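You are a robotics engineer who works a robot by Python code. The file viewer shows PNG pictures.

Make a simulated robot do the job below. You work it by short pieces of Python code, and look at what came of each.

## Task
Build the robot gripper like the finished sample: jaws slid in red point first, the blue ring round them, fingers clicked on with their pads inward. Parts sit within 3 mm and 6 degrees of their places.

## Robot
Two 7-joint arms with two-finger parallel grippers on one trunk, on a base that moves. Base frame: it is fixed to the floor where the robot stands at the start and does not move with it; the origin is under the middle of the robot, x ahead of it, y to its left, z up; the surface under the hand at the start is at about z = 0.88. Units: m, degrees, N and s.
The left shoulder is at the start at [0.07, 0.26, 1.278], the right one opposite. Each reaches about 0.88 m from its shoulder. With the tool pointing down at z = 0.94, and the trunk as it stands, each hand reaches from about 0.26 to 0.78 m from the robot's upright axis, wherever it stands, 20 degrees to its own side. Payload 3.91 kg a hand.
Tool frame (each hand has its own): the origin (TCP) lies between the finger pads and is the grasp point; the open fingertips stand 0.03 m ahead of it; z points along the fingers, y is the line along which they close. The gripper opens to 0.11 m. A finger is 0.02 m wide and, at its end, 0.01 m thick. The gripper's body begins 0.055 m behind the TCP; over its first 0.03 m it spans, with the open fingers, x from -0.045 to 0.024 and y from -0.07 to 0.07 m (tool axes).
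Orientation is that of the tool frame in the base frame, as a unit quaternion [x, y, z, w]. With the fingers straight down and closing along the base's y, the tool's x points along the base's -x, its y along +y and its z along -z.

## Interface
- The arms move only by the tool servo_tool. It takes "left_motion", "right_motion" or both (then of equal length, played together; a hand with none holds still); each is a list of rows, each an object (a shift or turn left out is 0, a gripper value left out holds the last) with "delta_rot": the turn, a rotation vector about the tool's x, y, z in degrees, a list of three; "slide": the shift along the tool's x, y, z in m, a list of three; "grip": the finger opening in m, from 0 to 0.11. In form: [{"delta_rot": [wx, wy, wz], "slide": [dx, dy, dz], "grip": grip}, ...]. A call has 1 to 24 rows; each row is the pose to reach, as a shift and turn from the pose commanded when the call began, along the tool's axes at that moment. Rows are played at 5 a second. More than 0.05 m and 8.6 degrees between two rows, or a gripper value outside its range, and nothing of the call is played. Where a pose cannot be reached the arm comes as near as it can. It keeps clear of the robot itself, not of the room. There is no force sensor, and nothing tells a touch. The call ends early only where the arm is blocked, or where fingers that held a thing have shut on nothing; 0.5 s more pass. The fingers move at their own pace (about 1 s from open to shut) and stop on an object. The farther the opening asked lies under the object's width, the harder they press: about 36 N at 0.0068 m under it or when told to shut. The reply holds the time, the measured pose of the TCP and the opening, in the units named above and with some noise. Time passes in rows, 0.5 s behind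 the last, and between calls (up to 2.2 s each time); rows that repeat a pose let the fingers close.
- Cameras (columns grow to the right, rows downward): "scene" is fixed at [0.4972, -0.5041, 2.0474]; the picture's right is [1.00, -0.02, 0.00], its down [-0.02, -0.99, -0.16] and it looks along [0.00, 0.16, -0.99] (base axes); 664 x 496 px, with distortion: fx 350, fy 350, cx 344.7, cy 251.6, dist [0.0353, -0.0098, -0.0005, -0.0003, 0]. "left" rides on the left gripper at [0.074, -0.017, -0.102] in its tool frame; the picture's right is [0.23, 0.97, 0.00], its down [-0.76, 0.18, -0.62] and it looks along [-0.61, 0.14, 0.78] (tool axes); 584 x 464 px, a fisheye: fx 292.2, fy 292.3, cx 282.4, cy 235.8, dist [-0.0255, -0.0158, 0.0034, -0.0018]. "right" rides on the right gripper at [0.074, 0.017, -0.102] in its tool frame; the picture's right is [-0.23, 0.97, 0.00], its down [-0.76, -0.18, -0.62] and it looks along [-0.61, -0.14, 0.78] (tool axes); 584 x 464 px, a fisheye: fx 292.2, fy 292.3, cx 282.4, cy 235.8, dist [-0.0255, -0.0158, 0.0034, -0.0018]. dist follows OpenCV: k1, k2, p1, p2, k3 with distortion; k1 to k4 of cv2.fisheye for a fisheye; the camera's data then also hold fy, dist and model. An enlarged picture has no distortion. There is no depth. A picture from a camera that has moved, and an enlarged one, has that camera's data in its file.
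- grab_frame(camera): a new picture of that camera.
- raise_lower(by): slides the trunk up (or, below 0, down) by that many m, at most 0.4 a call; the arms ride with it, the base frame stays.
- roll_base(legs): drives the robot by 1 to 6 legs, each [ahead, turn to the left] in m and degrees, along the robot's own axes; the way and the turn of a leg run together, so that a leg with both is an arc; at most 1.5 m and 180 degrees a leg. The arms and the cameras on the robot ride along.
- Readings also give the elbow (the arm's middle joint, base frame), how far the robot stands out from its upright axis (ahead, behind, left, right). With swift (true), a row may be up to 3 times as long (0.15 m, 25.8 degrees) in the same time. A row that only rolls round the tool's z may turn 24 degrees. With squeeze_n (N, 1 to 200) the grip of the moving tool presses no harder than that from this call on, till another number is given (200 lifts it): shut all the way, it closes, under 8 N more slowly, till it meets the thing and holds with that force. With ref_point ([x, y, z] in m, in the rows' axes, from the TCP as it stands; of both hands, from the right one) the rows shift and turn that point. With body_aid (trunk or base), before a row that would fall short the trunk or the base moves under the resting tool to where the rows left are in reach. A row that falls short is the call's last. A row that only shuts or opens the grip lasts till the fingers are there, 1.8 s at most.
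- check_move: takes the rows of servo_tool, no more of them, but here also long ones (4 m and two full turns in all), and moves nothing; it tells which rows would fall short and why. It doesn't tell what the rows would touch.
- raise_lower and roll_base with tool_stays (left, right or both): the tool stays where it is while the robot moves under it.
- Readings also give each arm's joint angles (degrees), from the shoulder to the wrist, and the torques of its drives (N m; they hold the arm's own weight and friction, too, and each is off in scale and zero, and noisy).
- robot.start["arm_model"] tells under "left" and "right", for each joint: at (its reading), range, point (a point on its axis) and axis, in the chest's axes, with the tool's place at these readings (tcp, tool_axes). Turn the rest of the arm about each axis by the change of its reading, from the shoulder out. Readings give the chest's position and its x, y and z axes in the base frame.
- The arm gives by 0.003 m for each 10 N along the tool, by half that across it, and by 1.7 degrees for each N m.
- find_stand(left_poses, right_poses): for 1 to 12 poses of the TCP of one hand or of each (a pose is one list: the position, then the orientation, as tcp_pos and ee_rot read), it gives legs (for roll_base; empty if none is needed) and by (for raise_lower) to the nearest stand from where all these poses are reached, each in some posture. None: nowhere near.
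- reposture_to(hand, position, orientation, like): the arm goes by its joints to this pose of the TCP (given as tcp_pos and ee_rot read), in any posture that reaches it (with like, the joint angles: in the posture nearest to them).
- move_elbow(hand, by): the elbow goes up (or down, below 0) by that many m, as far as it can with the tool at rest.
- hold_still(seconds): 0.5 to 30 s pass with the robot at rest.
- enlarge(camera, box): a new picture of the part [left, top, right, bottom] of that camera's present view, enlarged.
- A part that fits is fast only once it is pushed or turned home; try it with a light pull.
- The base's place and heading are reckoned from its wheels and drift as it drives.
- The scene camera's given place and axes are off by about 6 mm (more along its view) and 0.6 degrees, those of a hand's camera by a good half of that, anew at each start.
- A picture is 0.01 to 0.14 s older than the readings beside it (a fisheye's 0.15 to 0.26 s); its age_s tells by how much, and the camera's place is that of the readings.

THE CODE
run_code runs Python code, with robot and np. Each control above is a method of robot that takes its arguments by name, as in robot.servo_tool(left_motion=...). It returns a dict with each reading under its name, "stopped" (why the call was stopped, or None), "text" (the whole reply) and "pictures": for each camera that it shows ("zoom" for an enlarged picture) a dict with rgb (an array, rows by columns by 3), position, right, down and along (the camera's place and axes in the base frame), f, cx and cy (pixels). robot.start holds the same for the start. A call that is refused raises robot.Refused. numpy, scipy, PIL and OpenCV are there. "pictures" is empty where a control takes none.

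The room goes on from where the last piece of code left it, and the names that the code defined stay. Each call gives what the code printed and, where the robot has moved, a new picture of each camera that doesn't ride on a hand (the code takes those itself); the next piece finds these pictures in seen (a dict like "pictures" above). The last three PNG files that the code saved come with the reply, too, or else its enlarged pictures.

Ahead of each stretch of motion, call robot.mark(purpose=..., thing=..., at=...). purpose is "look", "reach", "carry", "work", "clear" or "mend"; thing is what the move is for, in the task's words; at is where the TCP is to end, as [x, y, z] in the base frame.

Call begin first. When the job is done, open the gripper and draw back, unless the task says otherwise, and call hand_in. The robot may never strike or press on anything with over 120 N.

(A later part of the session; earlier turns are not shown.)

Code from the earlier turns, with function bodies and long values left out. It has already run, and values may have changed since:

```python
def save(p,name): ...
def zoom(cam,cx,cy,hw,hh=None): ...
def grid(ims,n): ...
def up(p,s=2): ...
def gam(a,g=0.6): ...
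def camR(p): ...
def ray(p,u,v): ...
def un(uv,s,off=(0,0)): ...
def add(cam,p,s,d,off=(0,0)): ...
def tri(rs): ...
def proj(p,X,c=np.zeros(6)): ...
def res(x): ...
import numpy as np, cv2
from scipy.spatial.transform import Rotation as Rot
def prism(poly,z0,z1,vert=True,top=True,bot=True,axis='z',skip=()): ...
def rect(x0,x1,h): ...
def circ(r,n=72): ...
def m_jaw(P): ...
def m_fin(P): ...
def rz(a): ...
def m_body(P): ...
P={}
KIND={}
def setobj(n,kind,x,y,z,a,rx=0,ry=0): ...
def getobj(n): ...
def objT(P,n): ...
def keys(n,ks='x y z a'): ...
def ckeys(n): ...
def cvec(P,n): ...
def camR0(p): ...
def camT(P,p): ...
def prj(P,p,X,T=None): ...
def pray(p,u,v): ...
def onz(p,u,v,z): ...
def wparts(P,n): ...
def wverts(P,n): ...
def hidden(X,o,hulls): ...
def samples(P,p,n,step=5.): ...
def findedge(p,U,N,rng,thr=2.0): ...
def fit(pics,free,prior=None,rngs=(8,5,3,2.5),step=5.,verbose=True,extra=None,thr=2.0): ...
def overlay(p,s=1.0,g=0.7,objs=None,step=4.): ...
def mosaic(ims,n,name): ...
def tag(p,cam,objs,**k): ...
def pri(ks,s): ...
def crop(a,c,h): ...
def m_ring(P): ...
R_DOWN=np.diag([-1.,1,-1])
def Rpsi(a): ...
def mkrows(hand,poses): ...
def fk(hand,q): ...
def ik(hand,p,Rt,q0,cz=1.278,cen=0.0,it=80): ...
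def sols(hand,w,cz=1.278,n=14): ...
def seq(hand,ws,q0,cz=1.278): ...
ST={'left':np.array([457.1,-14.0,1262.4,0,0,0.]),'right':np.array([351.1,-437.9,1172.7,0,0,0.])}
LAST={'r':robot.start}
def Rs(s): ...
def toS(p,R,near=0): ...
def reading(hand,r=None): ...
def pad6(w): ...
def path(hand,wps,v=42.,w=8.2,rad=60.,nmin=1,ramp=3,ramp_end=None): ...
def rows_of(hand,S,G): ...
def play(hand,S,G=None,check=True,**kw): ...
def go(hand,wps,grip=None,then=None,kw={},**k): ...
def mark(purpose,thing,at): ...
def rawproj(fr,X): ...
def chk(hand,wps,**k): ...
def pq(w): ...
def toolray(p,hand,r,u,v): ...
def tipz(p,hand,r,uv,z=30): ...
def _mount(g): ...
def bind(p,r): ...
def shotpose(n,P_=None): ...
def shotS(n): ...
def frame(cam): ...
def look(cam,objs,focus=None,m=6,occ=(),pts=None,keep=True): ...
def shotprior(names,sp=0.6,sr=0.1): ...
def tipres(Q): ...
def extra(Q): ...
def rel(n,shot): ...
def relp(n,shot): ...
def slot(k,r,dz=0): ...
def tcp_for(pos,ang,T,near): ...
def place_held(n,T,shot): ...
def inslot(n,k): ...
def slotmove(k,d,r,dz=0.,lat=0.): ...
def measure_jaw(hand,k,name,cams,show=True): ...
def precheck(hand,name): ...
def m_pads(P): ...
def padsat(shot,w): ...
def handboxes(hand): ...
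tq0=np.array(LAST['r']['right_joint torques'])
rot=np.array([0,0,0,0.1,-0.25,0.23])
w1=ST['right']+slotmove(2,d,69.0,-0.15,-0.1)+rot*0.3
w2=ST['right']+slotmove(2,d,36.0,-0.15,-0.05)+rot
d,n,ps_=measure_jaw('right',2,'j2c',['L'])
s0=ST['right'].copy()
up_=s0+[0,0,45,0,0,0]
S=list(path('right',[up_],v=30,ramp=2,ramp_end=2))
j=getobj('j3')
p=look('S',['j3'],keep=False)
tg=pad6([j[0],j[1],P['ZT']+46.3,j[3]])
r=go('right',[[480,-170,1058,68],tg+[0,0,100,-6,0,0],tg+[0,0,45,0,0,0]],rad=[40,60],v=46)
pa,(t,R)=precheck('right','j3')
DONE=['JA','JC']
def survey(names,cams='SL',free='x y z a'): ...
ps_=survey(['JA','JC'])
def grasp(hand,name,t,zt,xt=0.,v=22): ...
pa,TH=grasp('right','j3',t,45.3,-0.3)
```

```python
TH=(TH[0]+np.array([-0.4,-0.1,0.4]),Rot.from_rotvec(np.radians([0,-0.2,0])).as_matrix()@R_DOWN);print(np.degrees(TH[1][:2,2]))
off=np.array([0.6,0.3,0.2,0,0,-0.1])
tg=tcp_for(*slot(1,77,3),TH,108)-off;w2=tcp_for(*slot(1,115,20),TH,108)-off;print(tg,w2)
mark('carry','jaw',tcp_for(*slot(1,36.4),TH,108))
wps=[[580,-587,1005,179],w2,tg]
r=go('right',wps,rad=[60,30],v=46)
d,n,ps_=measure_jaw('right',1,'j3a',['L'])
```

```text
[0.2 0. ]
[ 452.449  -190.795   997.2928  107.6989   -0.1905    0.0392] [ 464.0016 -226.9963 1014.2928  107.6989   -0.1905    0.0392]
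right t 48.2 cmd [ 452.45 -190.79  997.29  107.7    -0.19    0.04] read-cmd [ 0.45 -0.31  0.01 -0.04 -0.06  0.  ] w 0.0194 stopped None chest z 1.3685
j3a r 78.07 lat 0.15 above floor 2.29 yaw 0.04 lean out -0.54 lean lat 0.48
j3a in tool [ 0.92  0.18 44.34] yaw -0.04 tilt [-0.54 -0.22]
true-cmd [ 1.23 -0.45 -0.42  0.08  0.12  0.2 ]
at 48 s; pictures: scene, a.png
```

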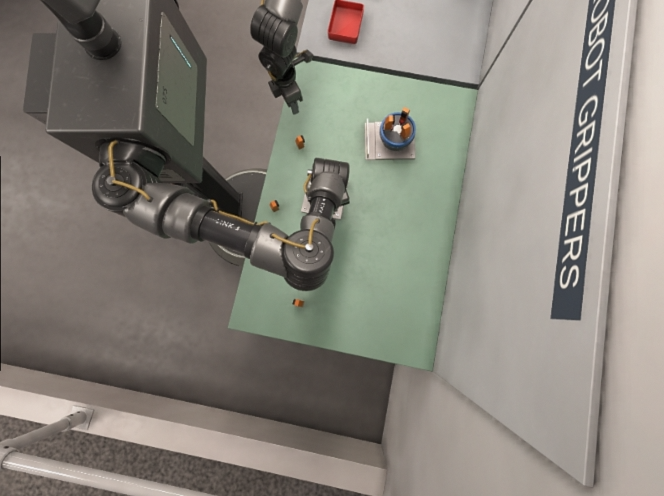

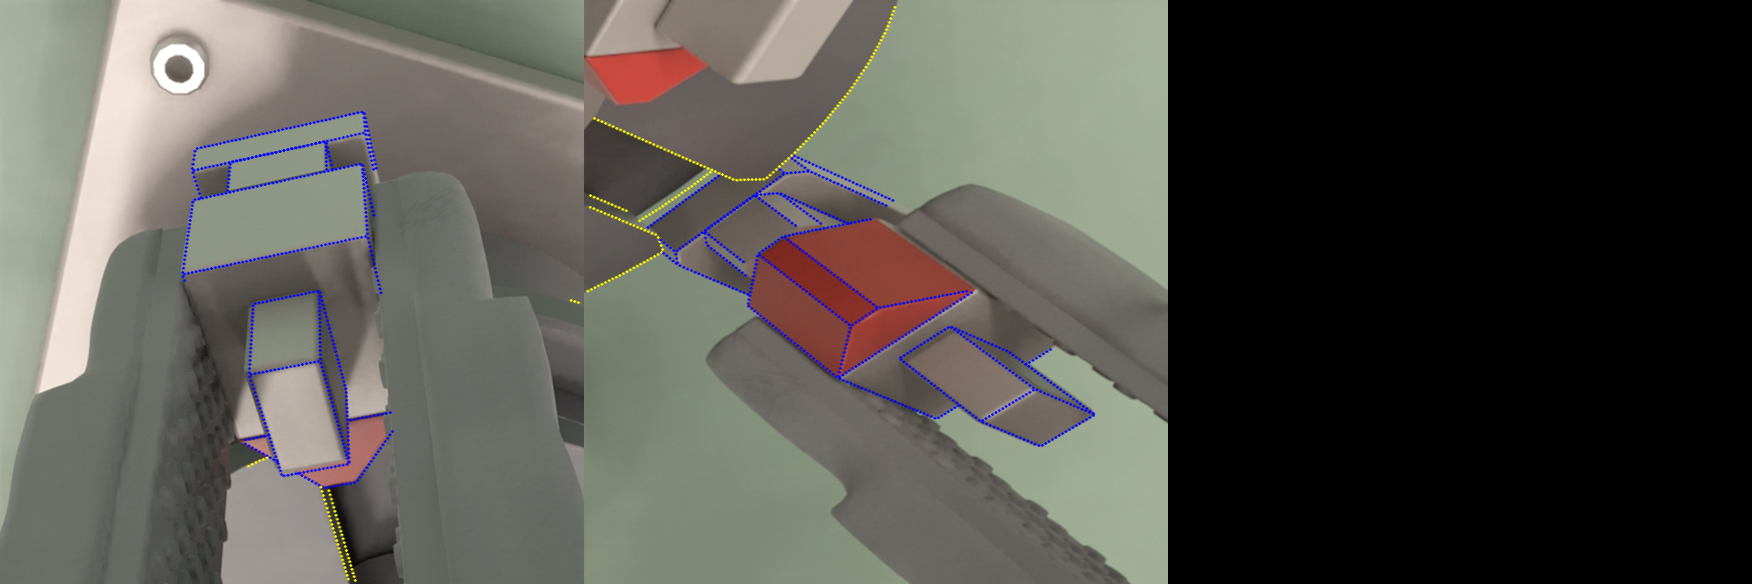

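```python
TH=rel('j3a',n)
mark('work','jaw',tcp_for(*slot(1,36.4),TH,108))
s1=ST['right']+slotmove(1,d,71.5,-0.3,0.0)
r=go('right',[s1],v=4)
d,n,ps_=measure_jaw('right',1,'j3b',['L'])
if abs(d[1])<0.8 and -0.9<d[2]<0.3:
    dz=min(d[2],-0.25)
    w1=ST['right']+slotmove(1,d,69.3,dz,0);w2=ST['right']+slotmove(1,d,35.8,dz,0)
    r=go('right',[w1,w2],v=5,rad=0.5,ramp=4)
    d,n,ps_=measure_jaw('right',1,'j3c',['L'])
```

```text
right t 49.5 cmd [ 450.31 -184.58  994.7   107.7    -0.19    0.04] read-cmd [-1.21  0.18  0.2  -0.04 -0.06  0.  ] w 0.0194 stopped None chest z 1.3685
j3b r 70.94 lat -0.21 above floor -0.29 yaw 0.06 lean out -0.52 lean lat 0.68
j3b in tool [ 0.95  0.22 44.32] yaw -0.02 tilt [-0.71 -0.43]
true-cmd [ 0.93 -0.09 -0.43  0.07  0.3   0.25]
right t 52.0 cmd [ 439.82 -151.04  994.7   107.7    -0.19    0.04] read-cmd [-0.22 -1.56  0.2   0.12 -0.2  -0.18] w 0.0194 stopped None chest z 1.3685
j3c r 36.72 lat 0.03 above floor -0.38 yaw -0.27 lean out -0.78 lean lat 0.55
j3c in tool [ 0.93  0.13 44.67] yaw -0.17 tilt [-0.93 -0.38]
true-cmd [ 1.09 -0.99 -0.16 -0.11  0.28  0.17]
at 52 s; pictures: scene, a.png
```

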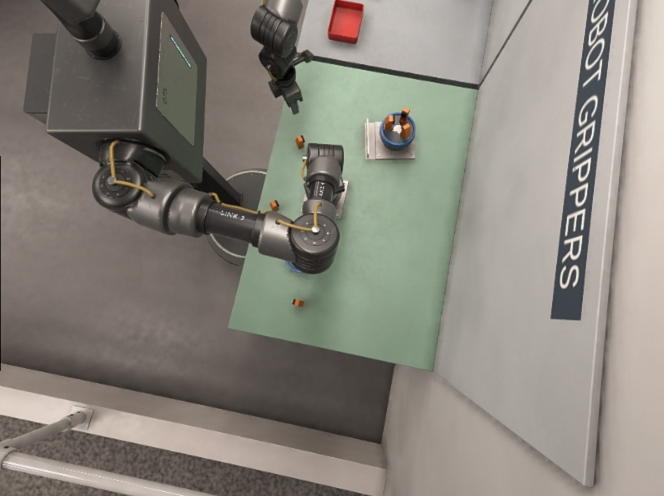

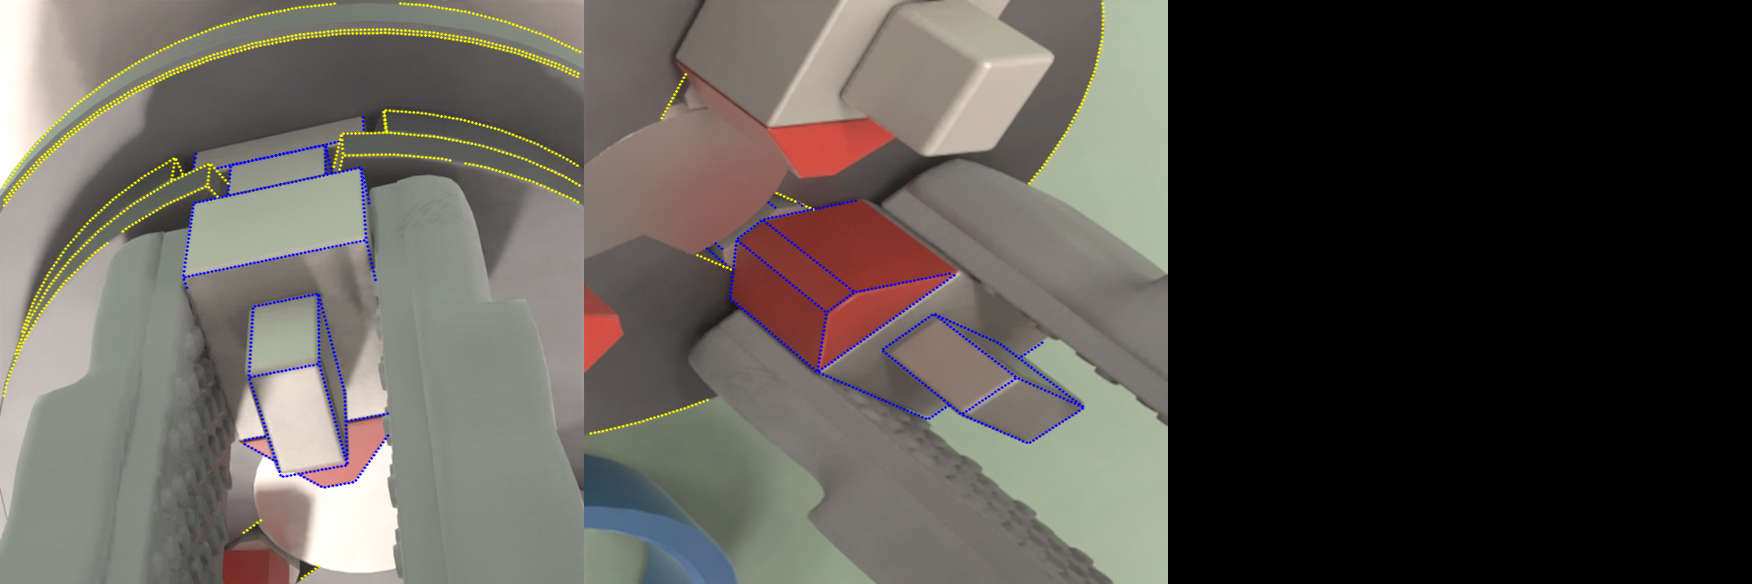

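```python
s0=ST['right'].copy();up_=s0+[0,0,42,0,0,0];up_[4:]=0
mark('clear','jaw',up_)
S=list(path('right',[up_],v=30,ramp=2,ramp_end=2))
r=play('right',[s0]+S,[36]+[None]*len(S))
g=getobj('ring');GA=P['body.a']+60;dd=rz(GA)[:,0]
tg=pad6([g[0]+53.7*dd[0],g[1]+53.7*dd[1],P['ZT']+17.5-7+30,GA-90])
mark('reach','blue ring',tg)
wps=[[415,-200,1045,114],tg+[0,0,105,-2,0,0],tg+[0,0,35,0,0,0]]
r=go('right',wps,rad=[40,50],v=42)
pa=look('R',['ring'],m=4);n=pa['shot']
fit([pa],ckeys(n),shotprior([n],1,.15),rngs=(14,8,4,3),step=7);print('true-cmd',(shotS(n)-ST['right']).round(2));relp('ring',n)
setobj('JB','jaw',*slot(1,36.5,-0.4)[0],slot(1,36.7)[1]);DONE=['JA','JC','JB']
ps_=survey(['JB'],'L','x y a');inslot('JB',1)
mosaic([frame('R')['rgb'],overlay(pa),overlay(ps_[0])],3,'a.png');print(r['right_joint angles'])
```

```text
right t 53.8 cmd [ 439.82 -151.04 1036.7   107.7     0.      0.  ] read-cmd [-0.92  0.64 -0.3  -0.04  0.02 -0.16] w 0.0364 stopped None chest z 1.3616
right t 56.4 cmd [ 316.39 -363.63  954.9   137.7     0.      0.  ] read-cmd [ 0.71 -0.67 -0.   -0.15  0.15  0.07] w 0.0364 stopped None chest z 1.3613
n 662 median|r| 0.28 R56.4.c0=0.15(0.14) R56.4.c1=-0.34(0.11) R56.4.c2=1.31(0.13) R56.4.c3=0.11(0.07) R56.4.c4=0.07(0.08) R56.4.c5=-0.02(0.14)
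true-cmd [ 0.85 -1.23  0.91 -0.09  0.15  0.02]
ring in tool [ -1.38 -53.9   76.51] yaw -137.61 tilt [-0.12 -0.1 ]
JB r 36.08 lat 0.16 above floor -0.40 yaw 0.41 lean out 0.00 lean lat 0.00
[85.6, 59.3, -124.0, 131.4, -61.2, -25.7, 18.5]
at 56 s; pictures: scene, a.png
```

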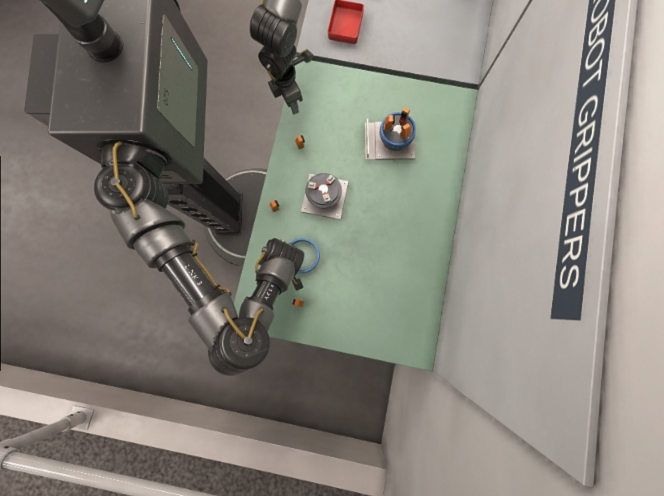

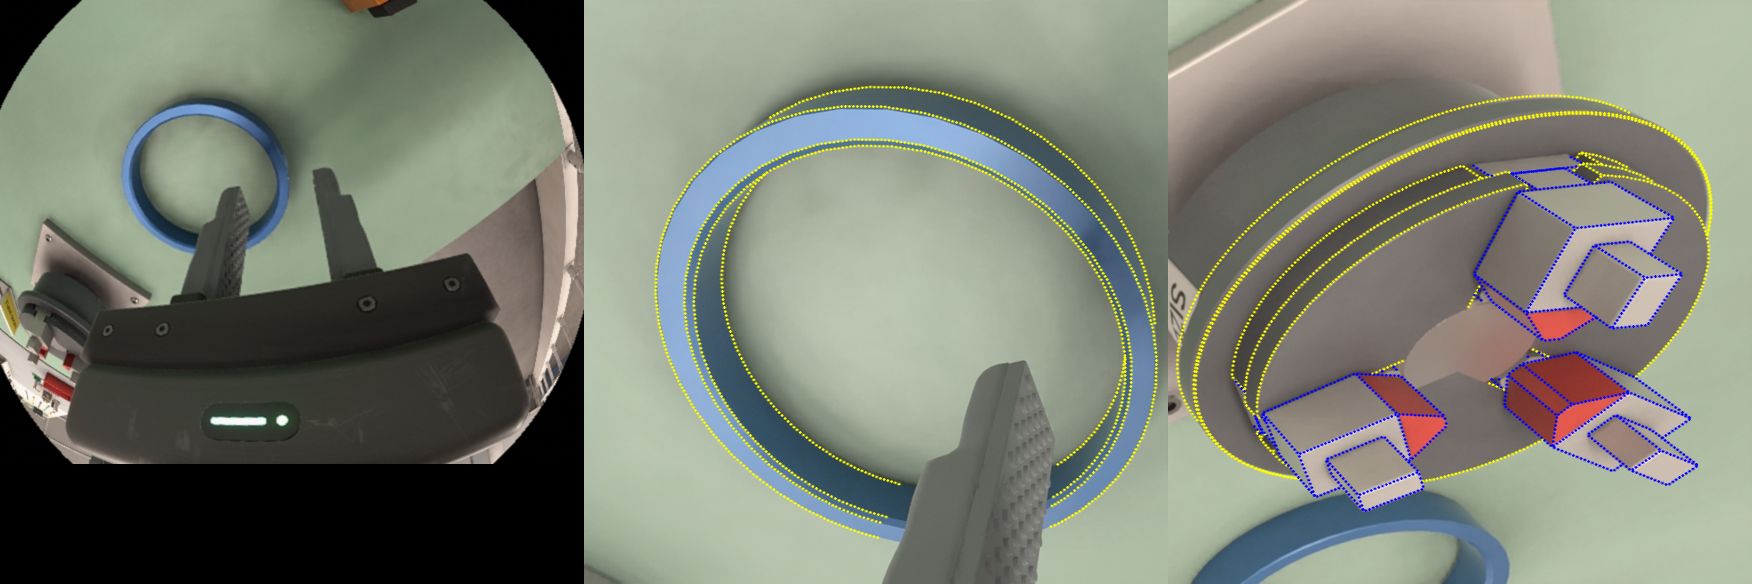

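```python
t,_=rel('ring',n);R=Rs(ST['right'])
tg=ST['right']+np.r_[R@(t-np.array([-0.2,-53.7,41.0])),0,0,0]
r=go('right',[tg],v=20,grip=26,then=0,ramp=2,ramp_end=3)
setobj('ringh','ring',*getobj('ring'));pa=look('R',['ringh'],m=4);n=pa['shot']
fit([pa],keys('ringh','x y z rx ry'),rngs=(10,5,3));relp('ringh',n);TH=rel('ringh',n)
pb=look('R',['ringh'],pts=[ST['right'][:3]+[0,0,-25]],m=45)
mosaic([overlay(pa),overlay(pb)],2,'a.png')
```

```text
right t 58.1 cmd [ 315.65 -362.69  919.4   137.7     0.      0.  ] read-cmd [-0.75  0.59  0.4  -0.    0.15  0.07] w 0.0076 stopped None chest z 1.3613
n 807 median|r| 0.33 ringh.x=352.51(0.04) ringh.y=-322.78(0.08) ringh.z=878.94(0.11) ringh.rx=-0.20(0.07) ringh.ry=0.06(0.08)
ringh in tool [  0.23 -53.7   40.52] yaw -137.71 tilt [-0.09 -0.25]
at 58 s; pictures: scene, a.png
```

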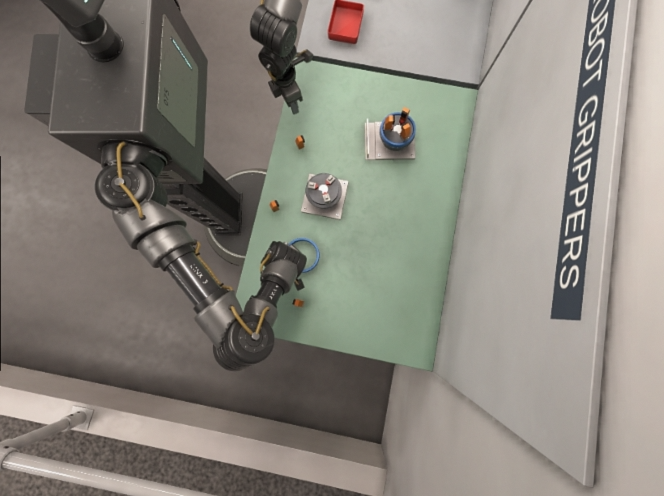

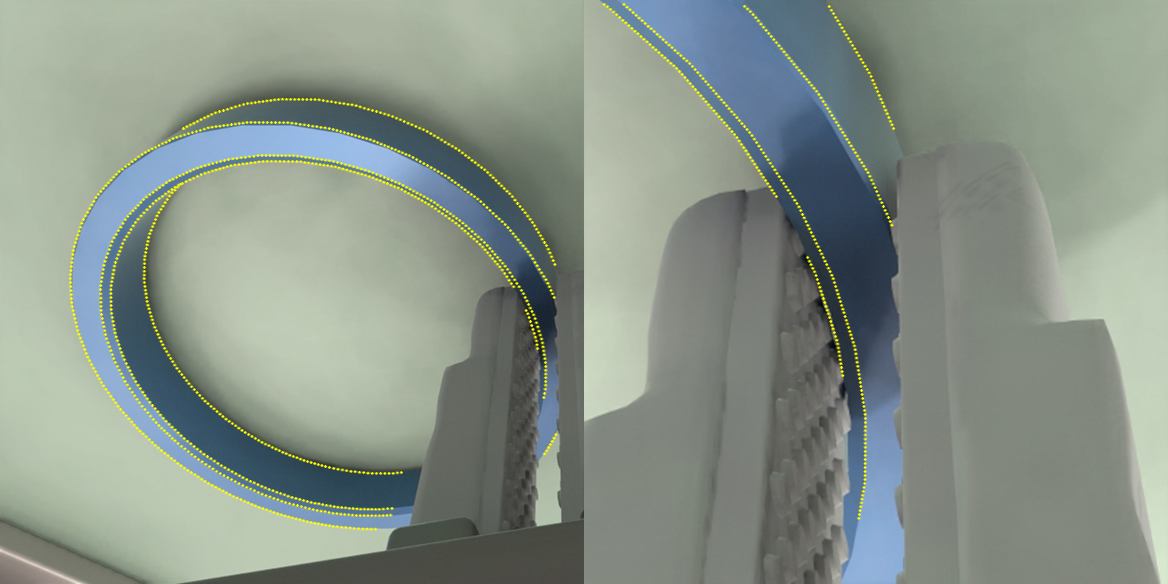

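```python
b=getobj('body');seat=np.array([b[0],b[1],b[2]-12.4]);off=np.array([0.9,-0.3,0,0,0,0])
def ringtcp(dz): return pad6([*(seat+[0,0,dz+40.5]+53.7*dd),GA-90])-off
mark('carry','blue ring',ringtcp(2.5))
s0=ST['right']
wps=[s0+[3,4,60,0,0,0],[350,-305,1080,GA-90],ringtcp(88),ringtcp(72)]
S=path('right',wps,rad=[40,50,20],v=32,ramp=4);print(S[:,:3].round(0).tolist())
r=go('right',wps,rad=[40,50,20],v=32,ramp=4)
def measure_ring(name,big=False):
    KIND[name]='ring';n=frame('R')['shot'];place_held(name,TH,n)
    ps=[look('R',[name,'body']+DONE,m=6),look('L',[name,'body']+DONE,m=4)]
    sh=[p['shot'] for p in ps];ck=ckeys(sh[0])+ckeys(sh[1]);ok=keys(name,'x y z rx ry')
    if big:return ps
    fit(ps,ck+ok,{**shotprior(sh,1.5,.3),**pri(ok,2)},rngs=(14,9,5,3,2.5),verbose=True,step=6)
    g=getobj(name);print('ring - seat',(g[:3]-seat).round(2),'tilt',g[4:].round(2),'true-cmd',(shotS(n)-ST['right']).round(2));relp(name,n)
    mosaic([overlay(p,1.4) for p in ps],2,'a.png');return g,n,ps
ps_=measure_ring('ra',True)
mosaic([frame('R')['rgb']]+[overlay(p) for p in ps_],3,'a.png')
```

```text
[[316.0, -362.0, 927.0], [317.0, -361.0, 942.0], [319.0, -358.0, 964.0], [324.0, -350.0, 993.0], [332.0, -336.0, 1021.0], [340.0, -321.0, 1048.0], [350.0, -300.0, 1069.0], [359.0, -272.0, 1079.0], [368.0, -241.0, 1079.0], [377.0, -211.0, 1079.0], [386.0, -180.0, 1079.0], [392.0, -160.0, 1074.0], [393.0, -157.0, 1065.0], [393.0, -157.0, 1063.0], [393.0, -157.0, 1062.0]]
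right t 61.6 cmd [ 392.69 -157.33 1062.48  137.7     0.      0.  ] read-cmd [ 0.51  0.53  0.92 -0.    0.08  0.21] w 0.0073 stopped None chest z 1.3621
at 62 s; pictures: scene, a.png
```

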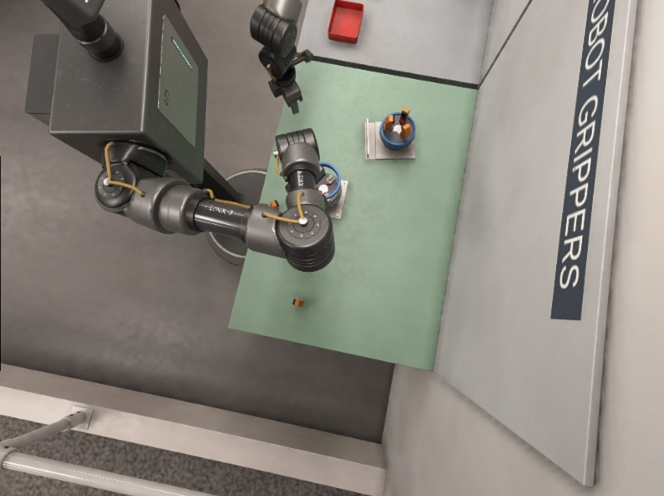

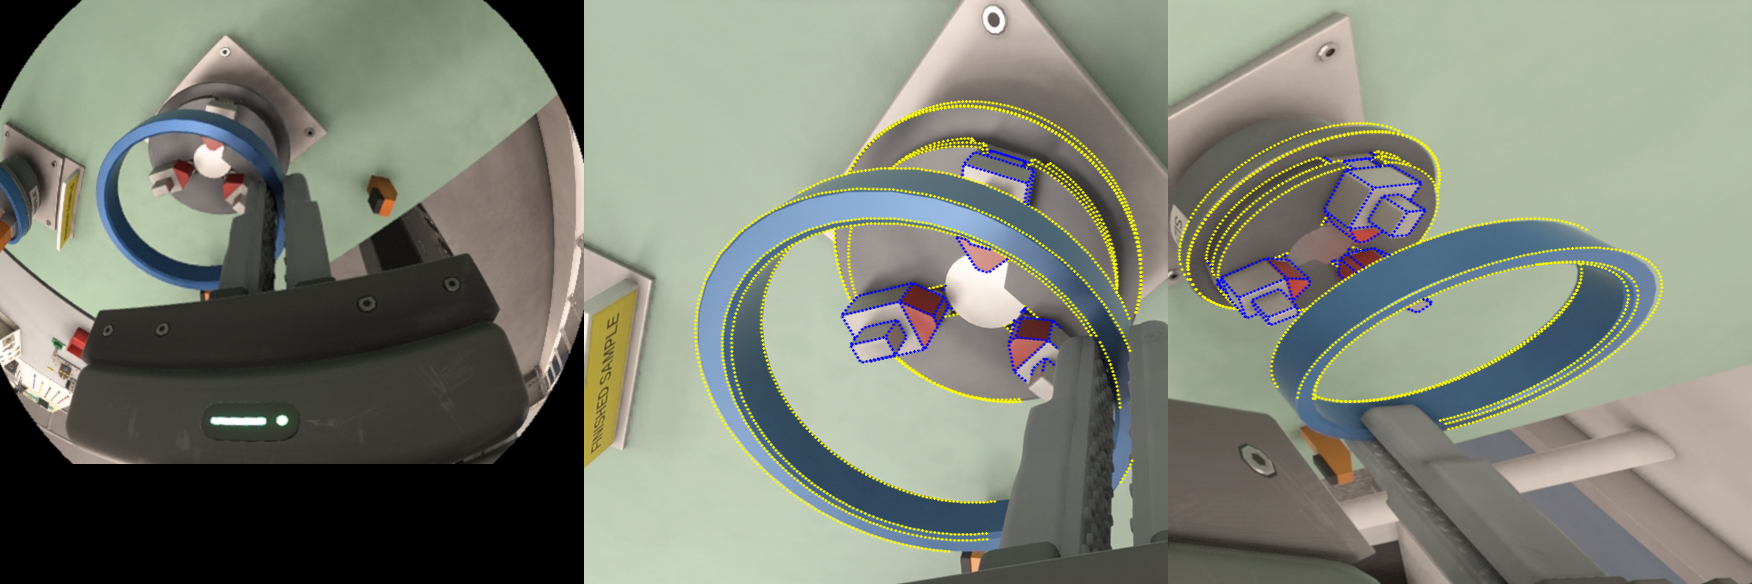

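```python
g,n,ps_=measure_ring('ra');TH=rel('ra',n)
tg=ST['right']+np.r_[seat+[0,0,34]-g[:3],0,0,0]
r=go('right',[tg],v=16)
g,n,ps_=measure_ring('rb');TH=rel('rb',n)
```

```text
n 2303 median|r| 0.46 R61.6.c0=0.19(0.21) R61.6.c1=-0.58(0.19) R61.6.c2=-0.14(0.21) R61.6.c3=0.20(0.10) R61.6.c4=-0.02(0.10) R61.6.c5=0.07(0.11) L61.6.c0=0.39(0.66) L61.6.c1=-0.08(0.39) L61.6.c2=0.49(0.54) L61.6.c3=0.14(0.11) L61.6.c4=-0.03(0.10) L61.6.c5=0.12(0.15) ra.x=429.65(0.11) ra.y=-117.05(0.12) ra.z=1022.20(0.11) ra.rx=-0.21(0.11) ra.ry=0.47(0.11)
ring - seat [-0.07  0.86 72.22] tilt [-0.21  0.47] true-cmd [0.94 0.46 0.42 0.07 0.22 0.11]
ra in tool [  0.07 -53.64  40.79] yaw -137.78 tilt [-0.02 -0.57]
right t 63.0 cmd [ 392.76 -158.19 1024.26  137.7     0.      0.  ] read-cmd [-0.86  0.39  0.34 -0.    0.08  0.21] w 0.0073 stopped None chest z 1.3621
n 2631 median|r| 0.52 R63.0.c0=0.56(0.11) R63.0.c1=-0.02(0.12) R63.0.c2=0.72(0.16) R63.0.c3=0.10(0.08) R63.0.c4=-0.11(0.08) R63.0.c5=0.08(0.08) L63.0.c0=0.88(0.44) L63.0.c1=0.34(0.24) L63.0.c2=0.26(0.43) L63.0.c3=0.10(0.08) L63.0.c4=-0.07(0.08) L63.0.c5=0.02(0.09) rb.x=429.12(0.04) rb.y=-118.07(0.06) rb.z=984.28(0.06) rb.rx=-0.33(0.08) rb.ry=0.41(0.09)
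ring - seat [-0.6  -0.16 34.3 ] tilt [-0.33  0.41] true-cmd [0.34 0.36 0.78 0.12 0.1  0.01]
rb in tool [  0.05 -53.6   40.82] yaw -137.86 tilt [ 0.01 -0.59]
at 63 s; pictures: scene, a.png
```

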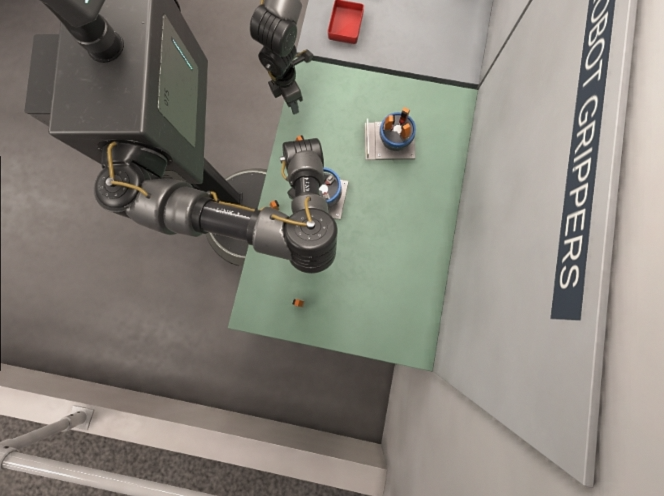

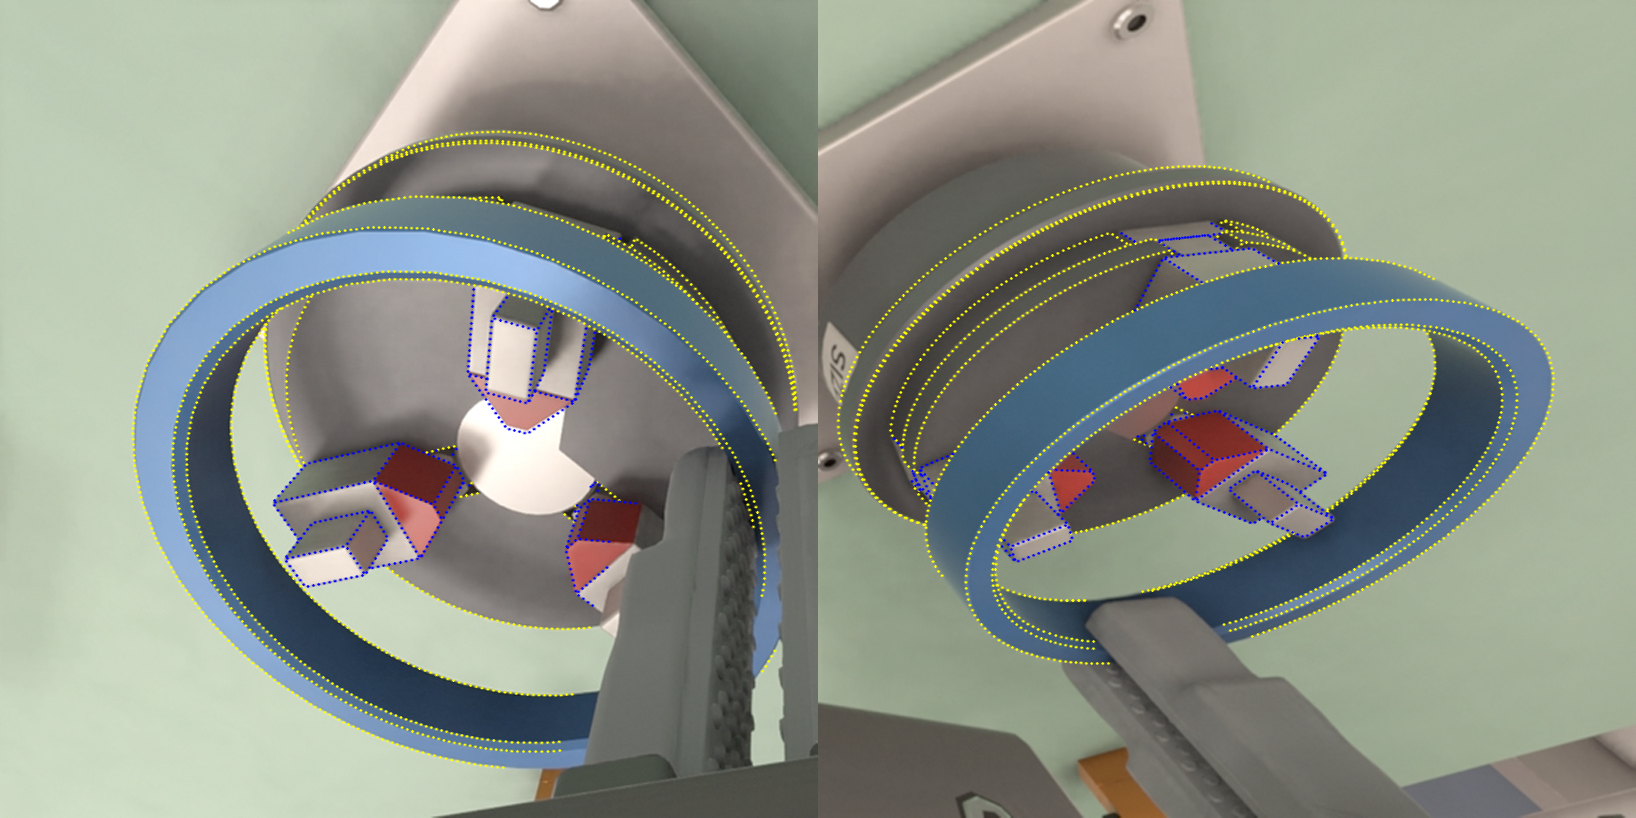

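```python
dx=np.r_[(seat-g[:3])[:2],0,0,0,0]
r=go('right',[ST['right']+dx+[0,0,-3,0,0,0],ST['right']+dx+[0,0,-31.7,0,0,0]],v=5.5,rad=1)
g,n,ps_=measure_ring('rc')
```

```text
right t 65.2 cmd [ 393.36 -158.03  992.56  137.7     0.      0.  ] read-cmd [-1.46  0.13 -0.06 -0.    0.08  0.21] w 0.0073 stopped None chest z 1.3621
n 2662 median|r| 0.54 R65.2.c0=1.61(0.05) R65.2.c1=-0.09(0.07) R65.2.c2=-0.01(0.14) R65.2.c3=-0.01(0.08) R65.2.c4=0.04(0.08) R65.2.c5=0.26(0.06) L65.2.c0=0.75(0.38) L65.2.c1=0.67(0.21) L65.2.c2=0.05(0.37) L65.2.c3=0.08(0.07) L65.2.c4=-0.12(0.07) L65.2.c5=-0.02(0.08) rc.x=430.03(0.04) rc.y=-118.37(0.05) rc.z=951.89(0.05) rc.rx=-0.37(0.08) rc.ry=0.51(0.09)
ring - seat [ 0.3  -0.46  1.91] tilt [-0.37  0.51] true-cmd [ 0.78 -0.17  0.46  0.24 -0.01  0.12]
rc in tool [  0.02 -53.67  41.06] yaw -138.13 tilt [ 0.05 -0.54]
at 65 s; pictures: scene, a.png
```

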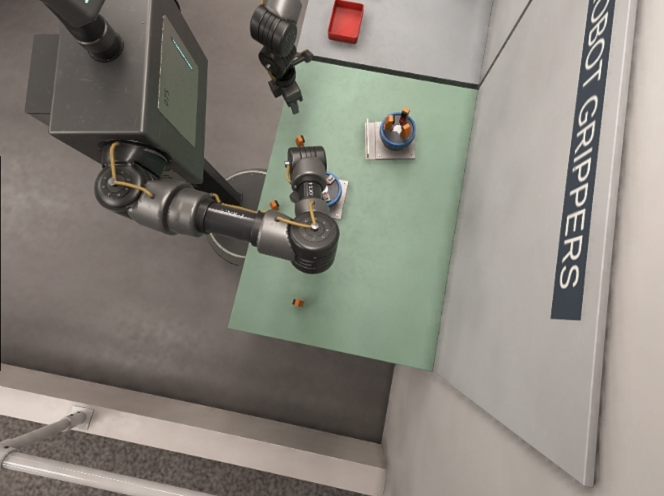

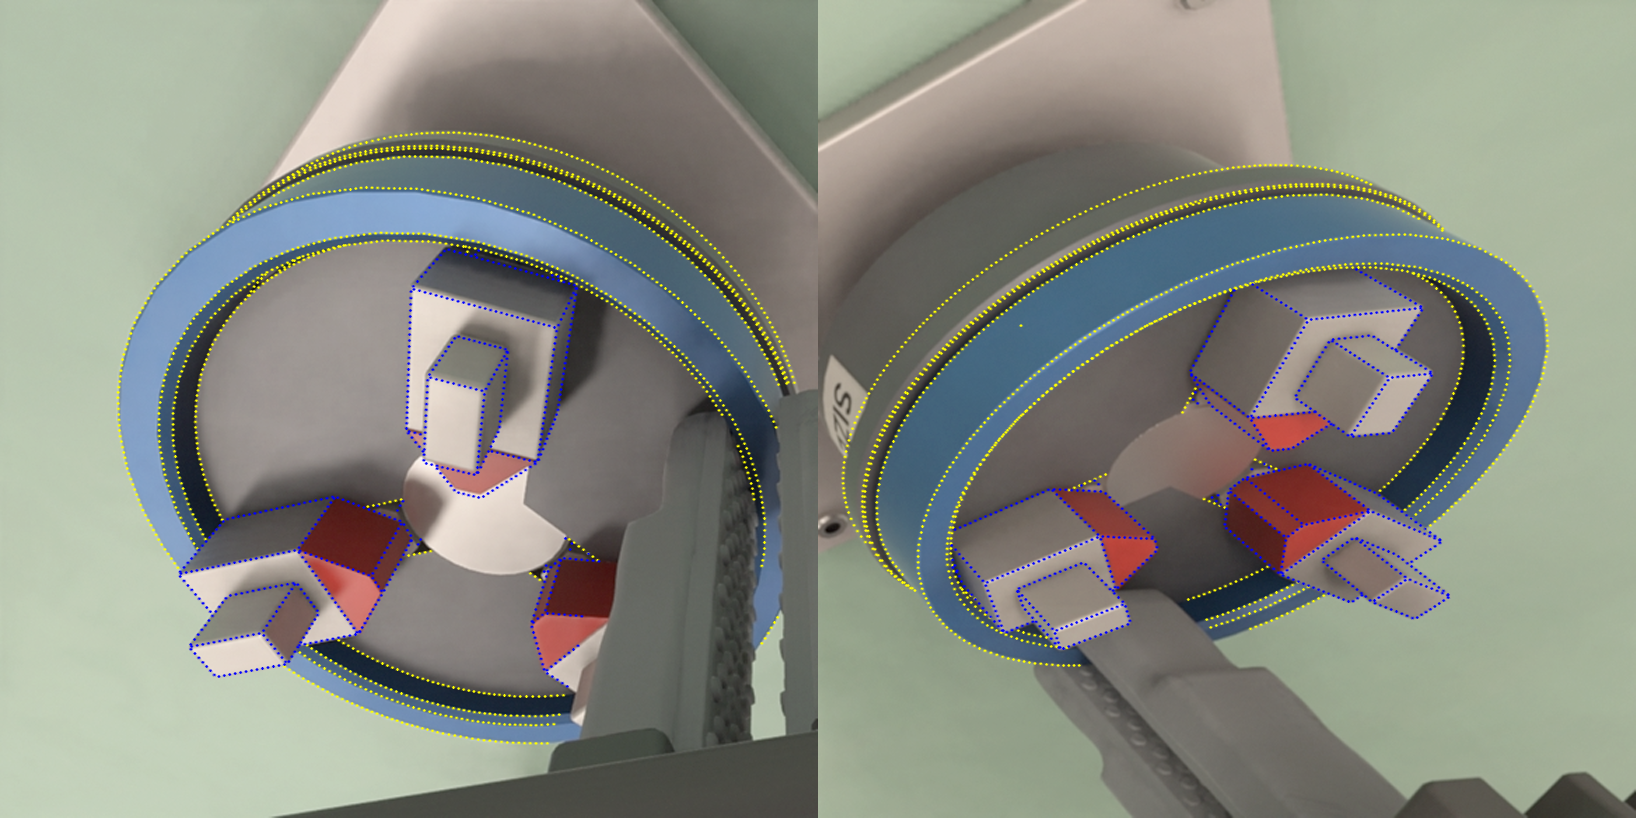

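```python
s0=ST['right'].copy();up_=s0+[0,0,45,0,0,0]
mark('clear','blue ring',up_)
S=list(path('right',[up_],v=30,ramp=2))
r=play('right',[s0]+S,[19]+[None]*len(S))
setobj('RG','ring',*seat,0);DONE=['JA','JC','JB','RG']
ps_=survey(['RG','JA','JB','JC'],'RL')
print(getobj('RG')-np.r_[seat,0,0,0],'sample ring z',P['sr.z']-seat[2]);inslot('JA',0);inslot('JB',1);inslot('JC',2)
mosaic([overlay(p,1.2) for p in ps_[:2]],2,'a.png')
for k in ('f1','f2','f3'):
    o=getobj(k);p=look('S',[k],keep=False);fit([p],keys(k,'x y a'),rngs=(6,3),verbose=False);print(k,getobj(k)-o);setobj(k,'fin',*o)
```

```text
right t 67.2 cmd [ 393.36 -158.03 1037.56  137.7     0.      0.  ] read-cmd [-0.66 -0.07  1.14 -0.    0.08  0.21] w 0.0192 stopped None chest z 1.3679
[-0.2573 -0.3184 -0.3129  0.      0.1644  0.0387] sample ring z 0.02833160485420194
JA r 36.53 lat -0.54 above floor -0.73 yaw -0.87 lean out 0.00 lean lat 0.00
JB r 36.44 lat 0.11 above floor -0.83 yaw 0.20 lean out 0.00 lean lat 0.00
JC r 36.61 lat 0.02 above floor -0.88 yaw -0.44 lean out 0.00 lean lat 0.00
f1 [ 0.0999 -0.0776  0.     -0.1805  0.      0.    ]
f2 [ 0.0222 -0.1181  0.      0.2319  0.      0.    ]
f3 [ 0.0113 -0.0339  0.      0.1389  0.      0.    ]
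at 67 s; pictures: scene, a.png
```

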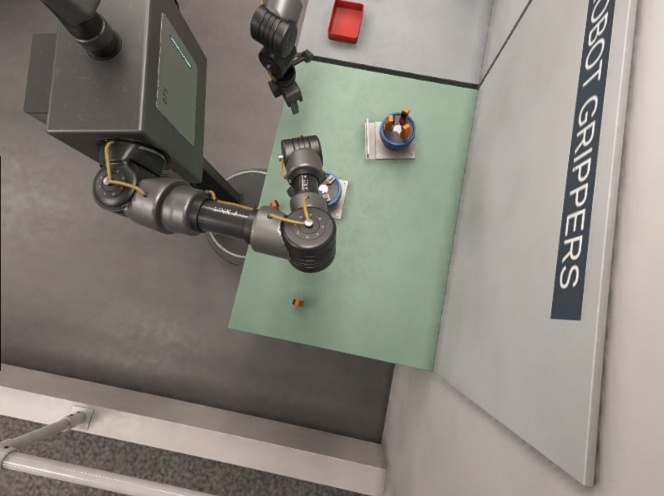

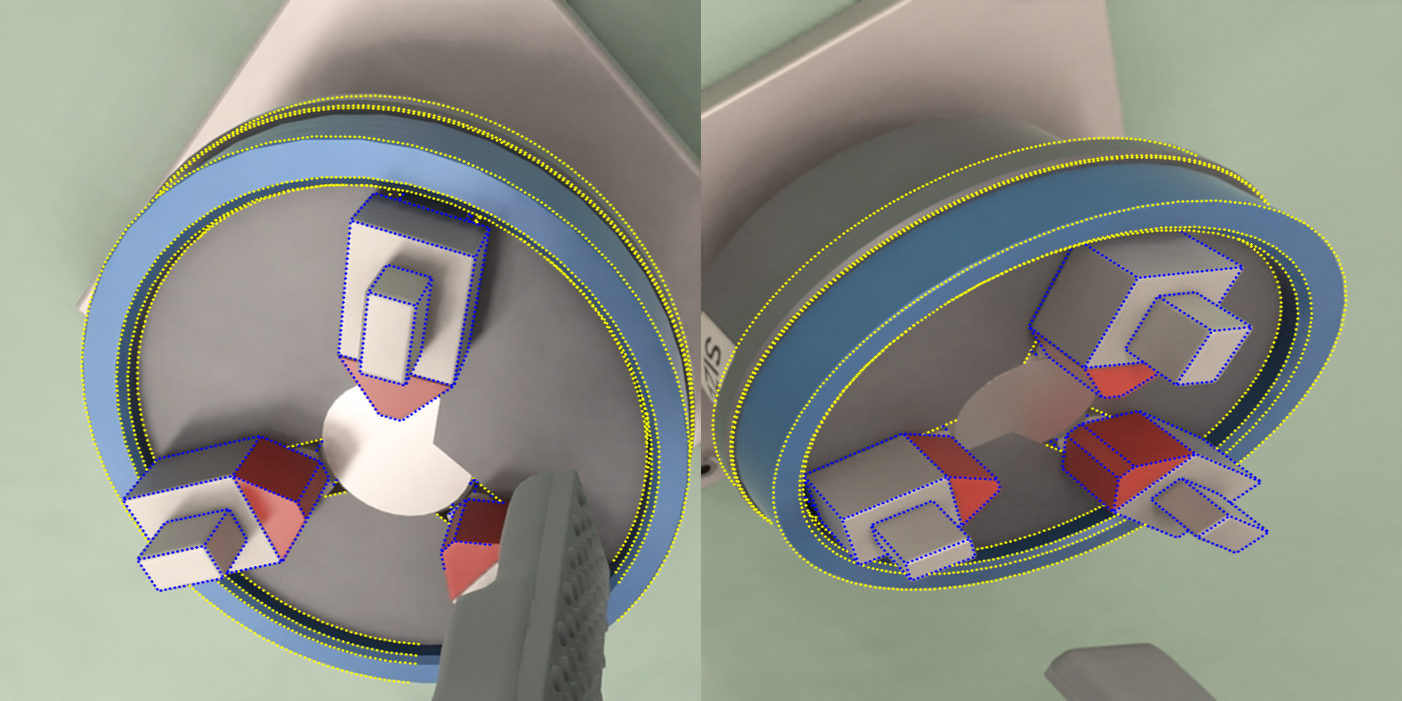

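```python
o=getobj('f3');tg=pad6([o[0],o[1],P['ZT']+44,o[3]])-np.array([.8,-.5,0,0,0,0])
mark('reach','finger',tg)
r=go('right',[tg+[3,15,122,-2,0,0],tg+[0,0,58,0,0,0]],rad=55,v=44,grip=44)
pa,(t,R)=precheck('right','f3');ims=[overlay(pa)]
if np.abs(t[:2]).max()<3 and abs(t[2]-102)<3:
    pb,TH=grasp('right','f3',t,44.5,0);ims.append(overlay(pb))
mosaic(ims,2,'a.png')
```

```text
right t 70.1 cmd [ 346.15 -481.69  981.4   163.84    0.      0.  ] read-cmd [ 0.05 -0.21  0.7   0.18  0.16  0.32] w 0.0443 stopped None chest z 1.3659
n 311 median|r| 0.44 R70.1.c0=-0.06(0.20) R70.1.c1=0.34(0.12) R70.1.c2=0.56(0.24) R70.1.c3=0.02(0.07) R70.1.c4=-0.13(0.10) R70.1.c5=-0.32(0.10)
true-cmd [ 0.38  0.77  0.93 -0.09  0.12  0.09]
f3 in tool [  0.97   1.25 102.93] yaw 0.09 tilt [-0.12 -0.09]
right t 72.4 cmd [ 346.57 -482.95  922.97  163.84    0.      0.  ] read-cmd [ 1.03 -0.35  0.93  0.18  0.27  0.31] w 0.02 stopped None chest z 1.3656
n 229 median|r| 0.40 f3h.x=346.70(0.09) f3h.y=-482.89(0.11) f3h.z=877.90(0.19) f3h.a=163.71(0.22) f3h.rx=-0.63(0.14) f3h.ry=-0.85(0.16)
f3h in tool [-1.04 -0.11 45.41] yaw -0.32 tilt [-1.28 -0.48]
at 72 s; pictures: scene, a.png
```

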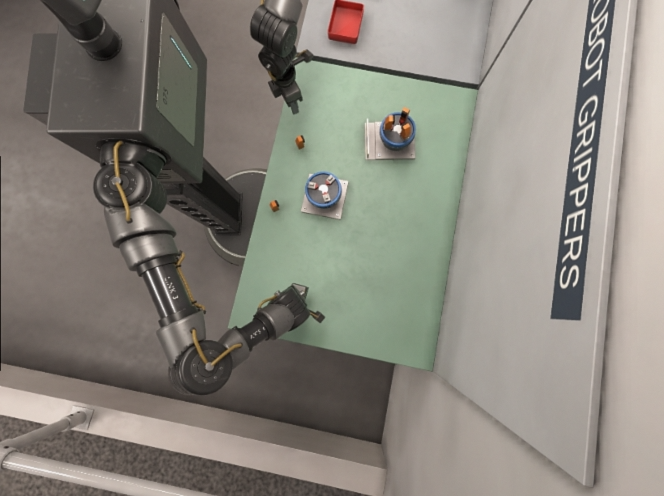

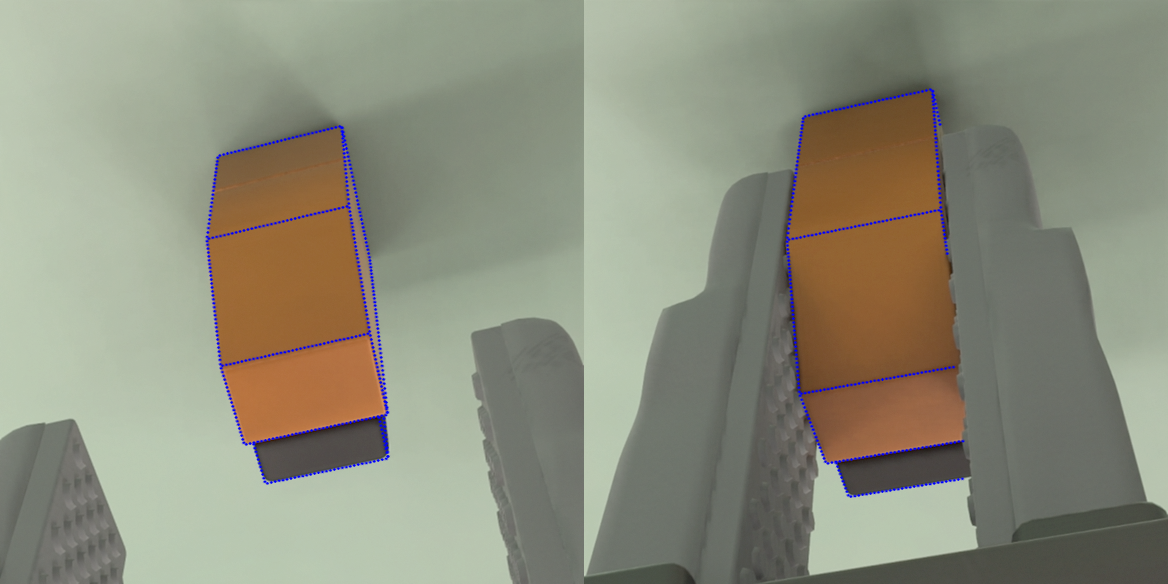

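```python
def held_upright(h,p):
    P[h+'.rx']=P[h+'.ry']=0;fit([p],keys(h),rngs=(6,4,3));relp(h,p['shot']);return rel(h,p['shot'])
TH=held_upright('f3h',pb)
def fseat(J,dz=0):
    R,t=objT(P,J);return t+R@np.array([P['jt_x'],0,P['jb_z1']])+[0,0,dz],P[J+'.a']
def measure_fin(hand,J,name,cams,show=True,sp=.4,sr=.2):
    cam=hand[0].upper();KIND[name]='fin';n=frame(cam)['shot'];place_held(name,TH,n)
    V=np.vstack([wverts(P,name),wverts(P,J)]);V=V[V[:,2]>962];oth=[k for k in DONE if k!=J]
    ps=[]
    for c in [cam]+cams: ps+=[look(c,['body',name]+DONE,m=2),look(c,[name,J],pts=V,m=14 if c==cam else 4,occ=oth+['body'])]
    sh=sorted({p['shot'] for p in ps if p.get('shot')});ck=sum([ckeys(s) for s in sh],[])
    def tie(Q,sp=0.05,sr=0.05):
        t,R=shotpose(n,Q);Ro,to=objT(Q,name);return np.r_[(R.T@(to-t)-TH[0])/sp,np.degrees(Rot.from_matrix(R.T@Ro@TH[1].T).as_rotvec())/sr]
    ok=keys(name,'x y z a rx ry');jk=keys(J)
    fit(ps[::2],ck+ok,shotprior(sh,1.5,.3),rngs=(12,7,4),extra=tie,verbose=False,step=8)
    fit(ps,ck+ok+jk,{**shotprior(sh,1.5,.3),**pri(jk,.5)},rngs=(7,4,2.5),extra=lambda Q:tie(Q,sp,sr),verbose=False)
    Rj,_=objT(P,J);R,t=objT(P,name);d=t-fseat(J)[0];M=Rj.T@R
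    print(name,'rel seat: inward %.2f left %.2f up %.2f'%tuple(Rj.T@d),'yaw %.2f'%np.degrees(np.arctan2(M[1,0],M[0,0])),'lean',np.degrees(M[:2,2]).round(2),'| jaw',getobj(J)[:4].round(2));relp(name,n);print('true-cmd',(shotS(n)-ST[hand]).round(2))
    if show:mosaic([overlay(p) for p in ps[1::2]],len(cams)+1,'a.png')
    return d,n,ps
off=np.array([1.0,-0.2,0.2,0,0.15,0.15])
tg=tcp_for(*fseat('JB',18),TH,108)-off;print(tg)
mark('carry','finger',tcp_for(*fseat('JB'),TH,108))
s0=ST['right']
r=go('right',[s0+[2,5,95,-1,0,0],tg+[-3,-12,32,2,0,0],tg],rad=[65,28],v=44)
d,n,ps_=measure_fin('right','JB','f3a',['L'])
```

```text
n 222 median|r| 0.41 f3h.x=346.98(0.09) f3h.y=-483.03(0.07) f3h.z=878.89(0.15) f3h.a=163.69(0.17)
f3h in tool [-0.74 -0.05 44.41] yaw -0.35 tilt [-0.3  -0.11]
[ 439.9278 -152.8546 1041.2694  108.2469    0.1672   -0.1585]
right t 75.7 cmd [ 439.93 -152.85 1041.27  108.25    0.17   -0.16] read-cmd [-0.73 -0.35  0.23  0.14  0.14 -0.2 ] w 0.02 stopped None chest z 1.368
f3a rel seat: inward 1.45 left -0.23 up 18.98 yaw 0.31 lean [0.72 0.14] | jaw [ 440.81 -152.8   949.36  467.84]
f3a in tool [-0.8   0.03 44.46] yaw -0.16 tilt [-0.37 -0.32]
true-cmd [ 0.35  1.4   1.19  0.06 -0.36 -0.38]
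at 76 s; pictures: scene, a.png
```

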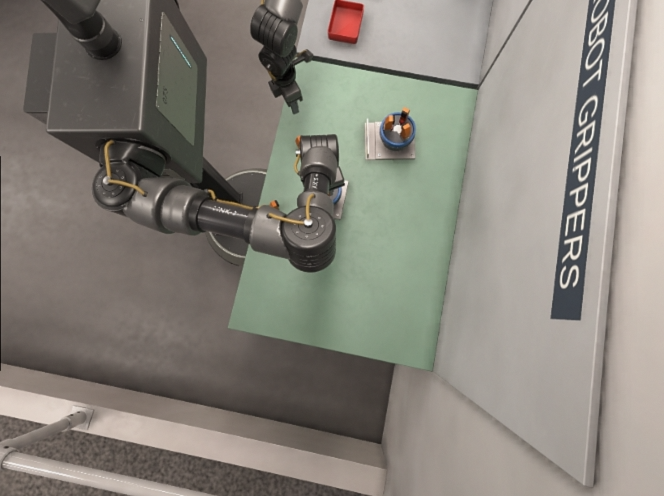

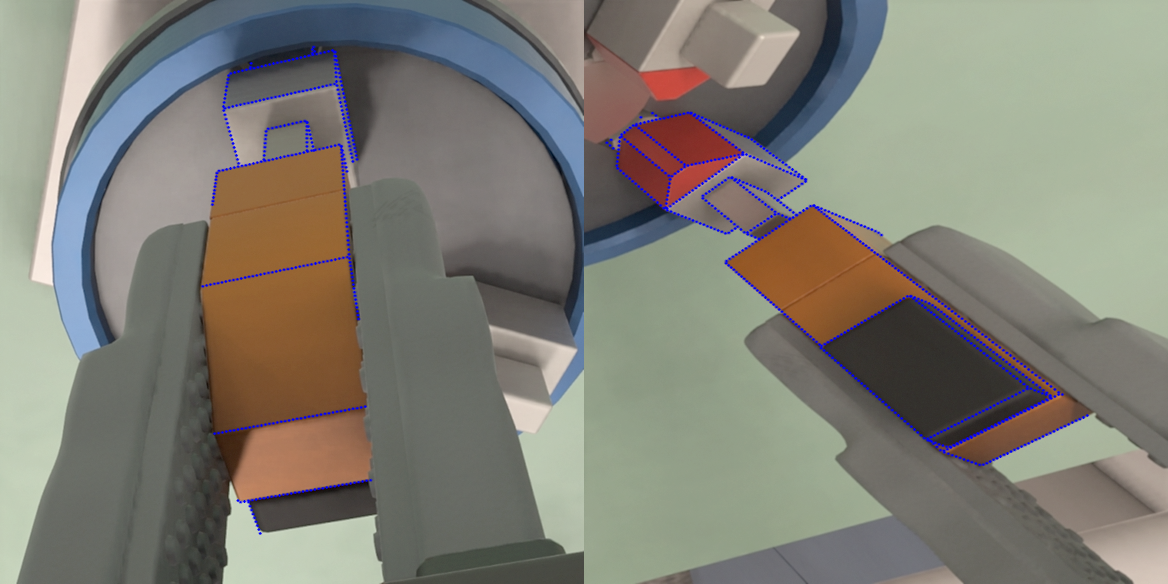

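```python
TH=rel('f3a',n)
r=go('right',[ST['right']+np.r_[-d[:2]*0.8,14.5-d[2],0,0,0]],v=4)
d,n,ps_=measure_fin('right','JB','f3b',['L'])
if np.hypot(*d[:2])<0.8:
    mark('work','finger',tcp_for(*fseat('JB'),TH,108))
    tq0=np.array(LAST['r']['right_joint torques'])
    r=go('right',[ST['right']+np.r_[-d[:2]*.8,13.5-d[2],0,0,0],ST['right']+np.r_[-d[:2]*.8,5-d[2],0,0,0]],v=3,rad=.3)
    d,n,ps_=measure_fin('right','JB','f3c',['L']);print(np.array(r['right_joint torques'])-tq0)
```

```text
right t 76.7 cmd [ 440.11 -154.01 1036.79  108.25    0.17   -0.16] read-cmd [ 0.19  0.71  1.21  0.14  0.14 -0.2 ] w 0.02 stopped None chest z 1.368
f3b rel seat: inward -0.06 left 0.32 up 14.64 yaw 0.01 lean [ 0.49 -0.74] | jaw [ 440.87 -152.85  949.23  467.9 ]
f3b in tool [-0.8   0.11 44.48] yaw -0.22 tilt [-0.41 -0.65]
true-cmd [ 0.72  0.85  1.2  -0.12 -0.26  0.22]
right t 78.4 cmd [ 440.33 -153.89 1027.16  108.25    0.17   -0.16] read-cmd [-0.13 -1.31  0.94  0.05  0.   -0.39] w 0.02 stopped None chest z 1.368
f3c rel seat: inward -0.71 left 0.02 up 4.49 yaw -0.14 lean [0.49 0.27] | jaw [ 440.84 -152.92  949.59  468.11]
f3c in tool [-0.8  -0.07 44.62] yaw -0.28 tilt [-0.61 -0.19]
true-cmd [ 0.42 -0.2   1.2   0.01  0.08 -0.24]
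[ 0.9  -0.5   0.17  1.   -0.12  0.11  0.02]
at 78 s; pictures: scene, a.png
```

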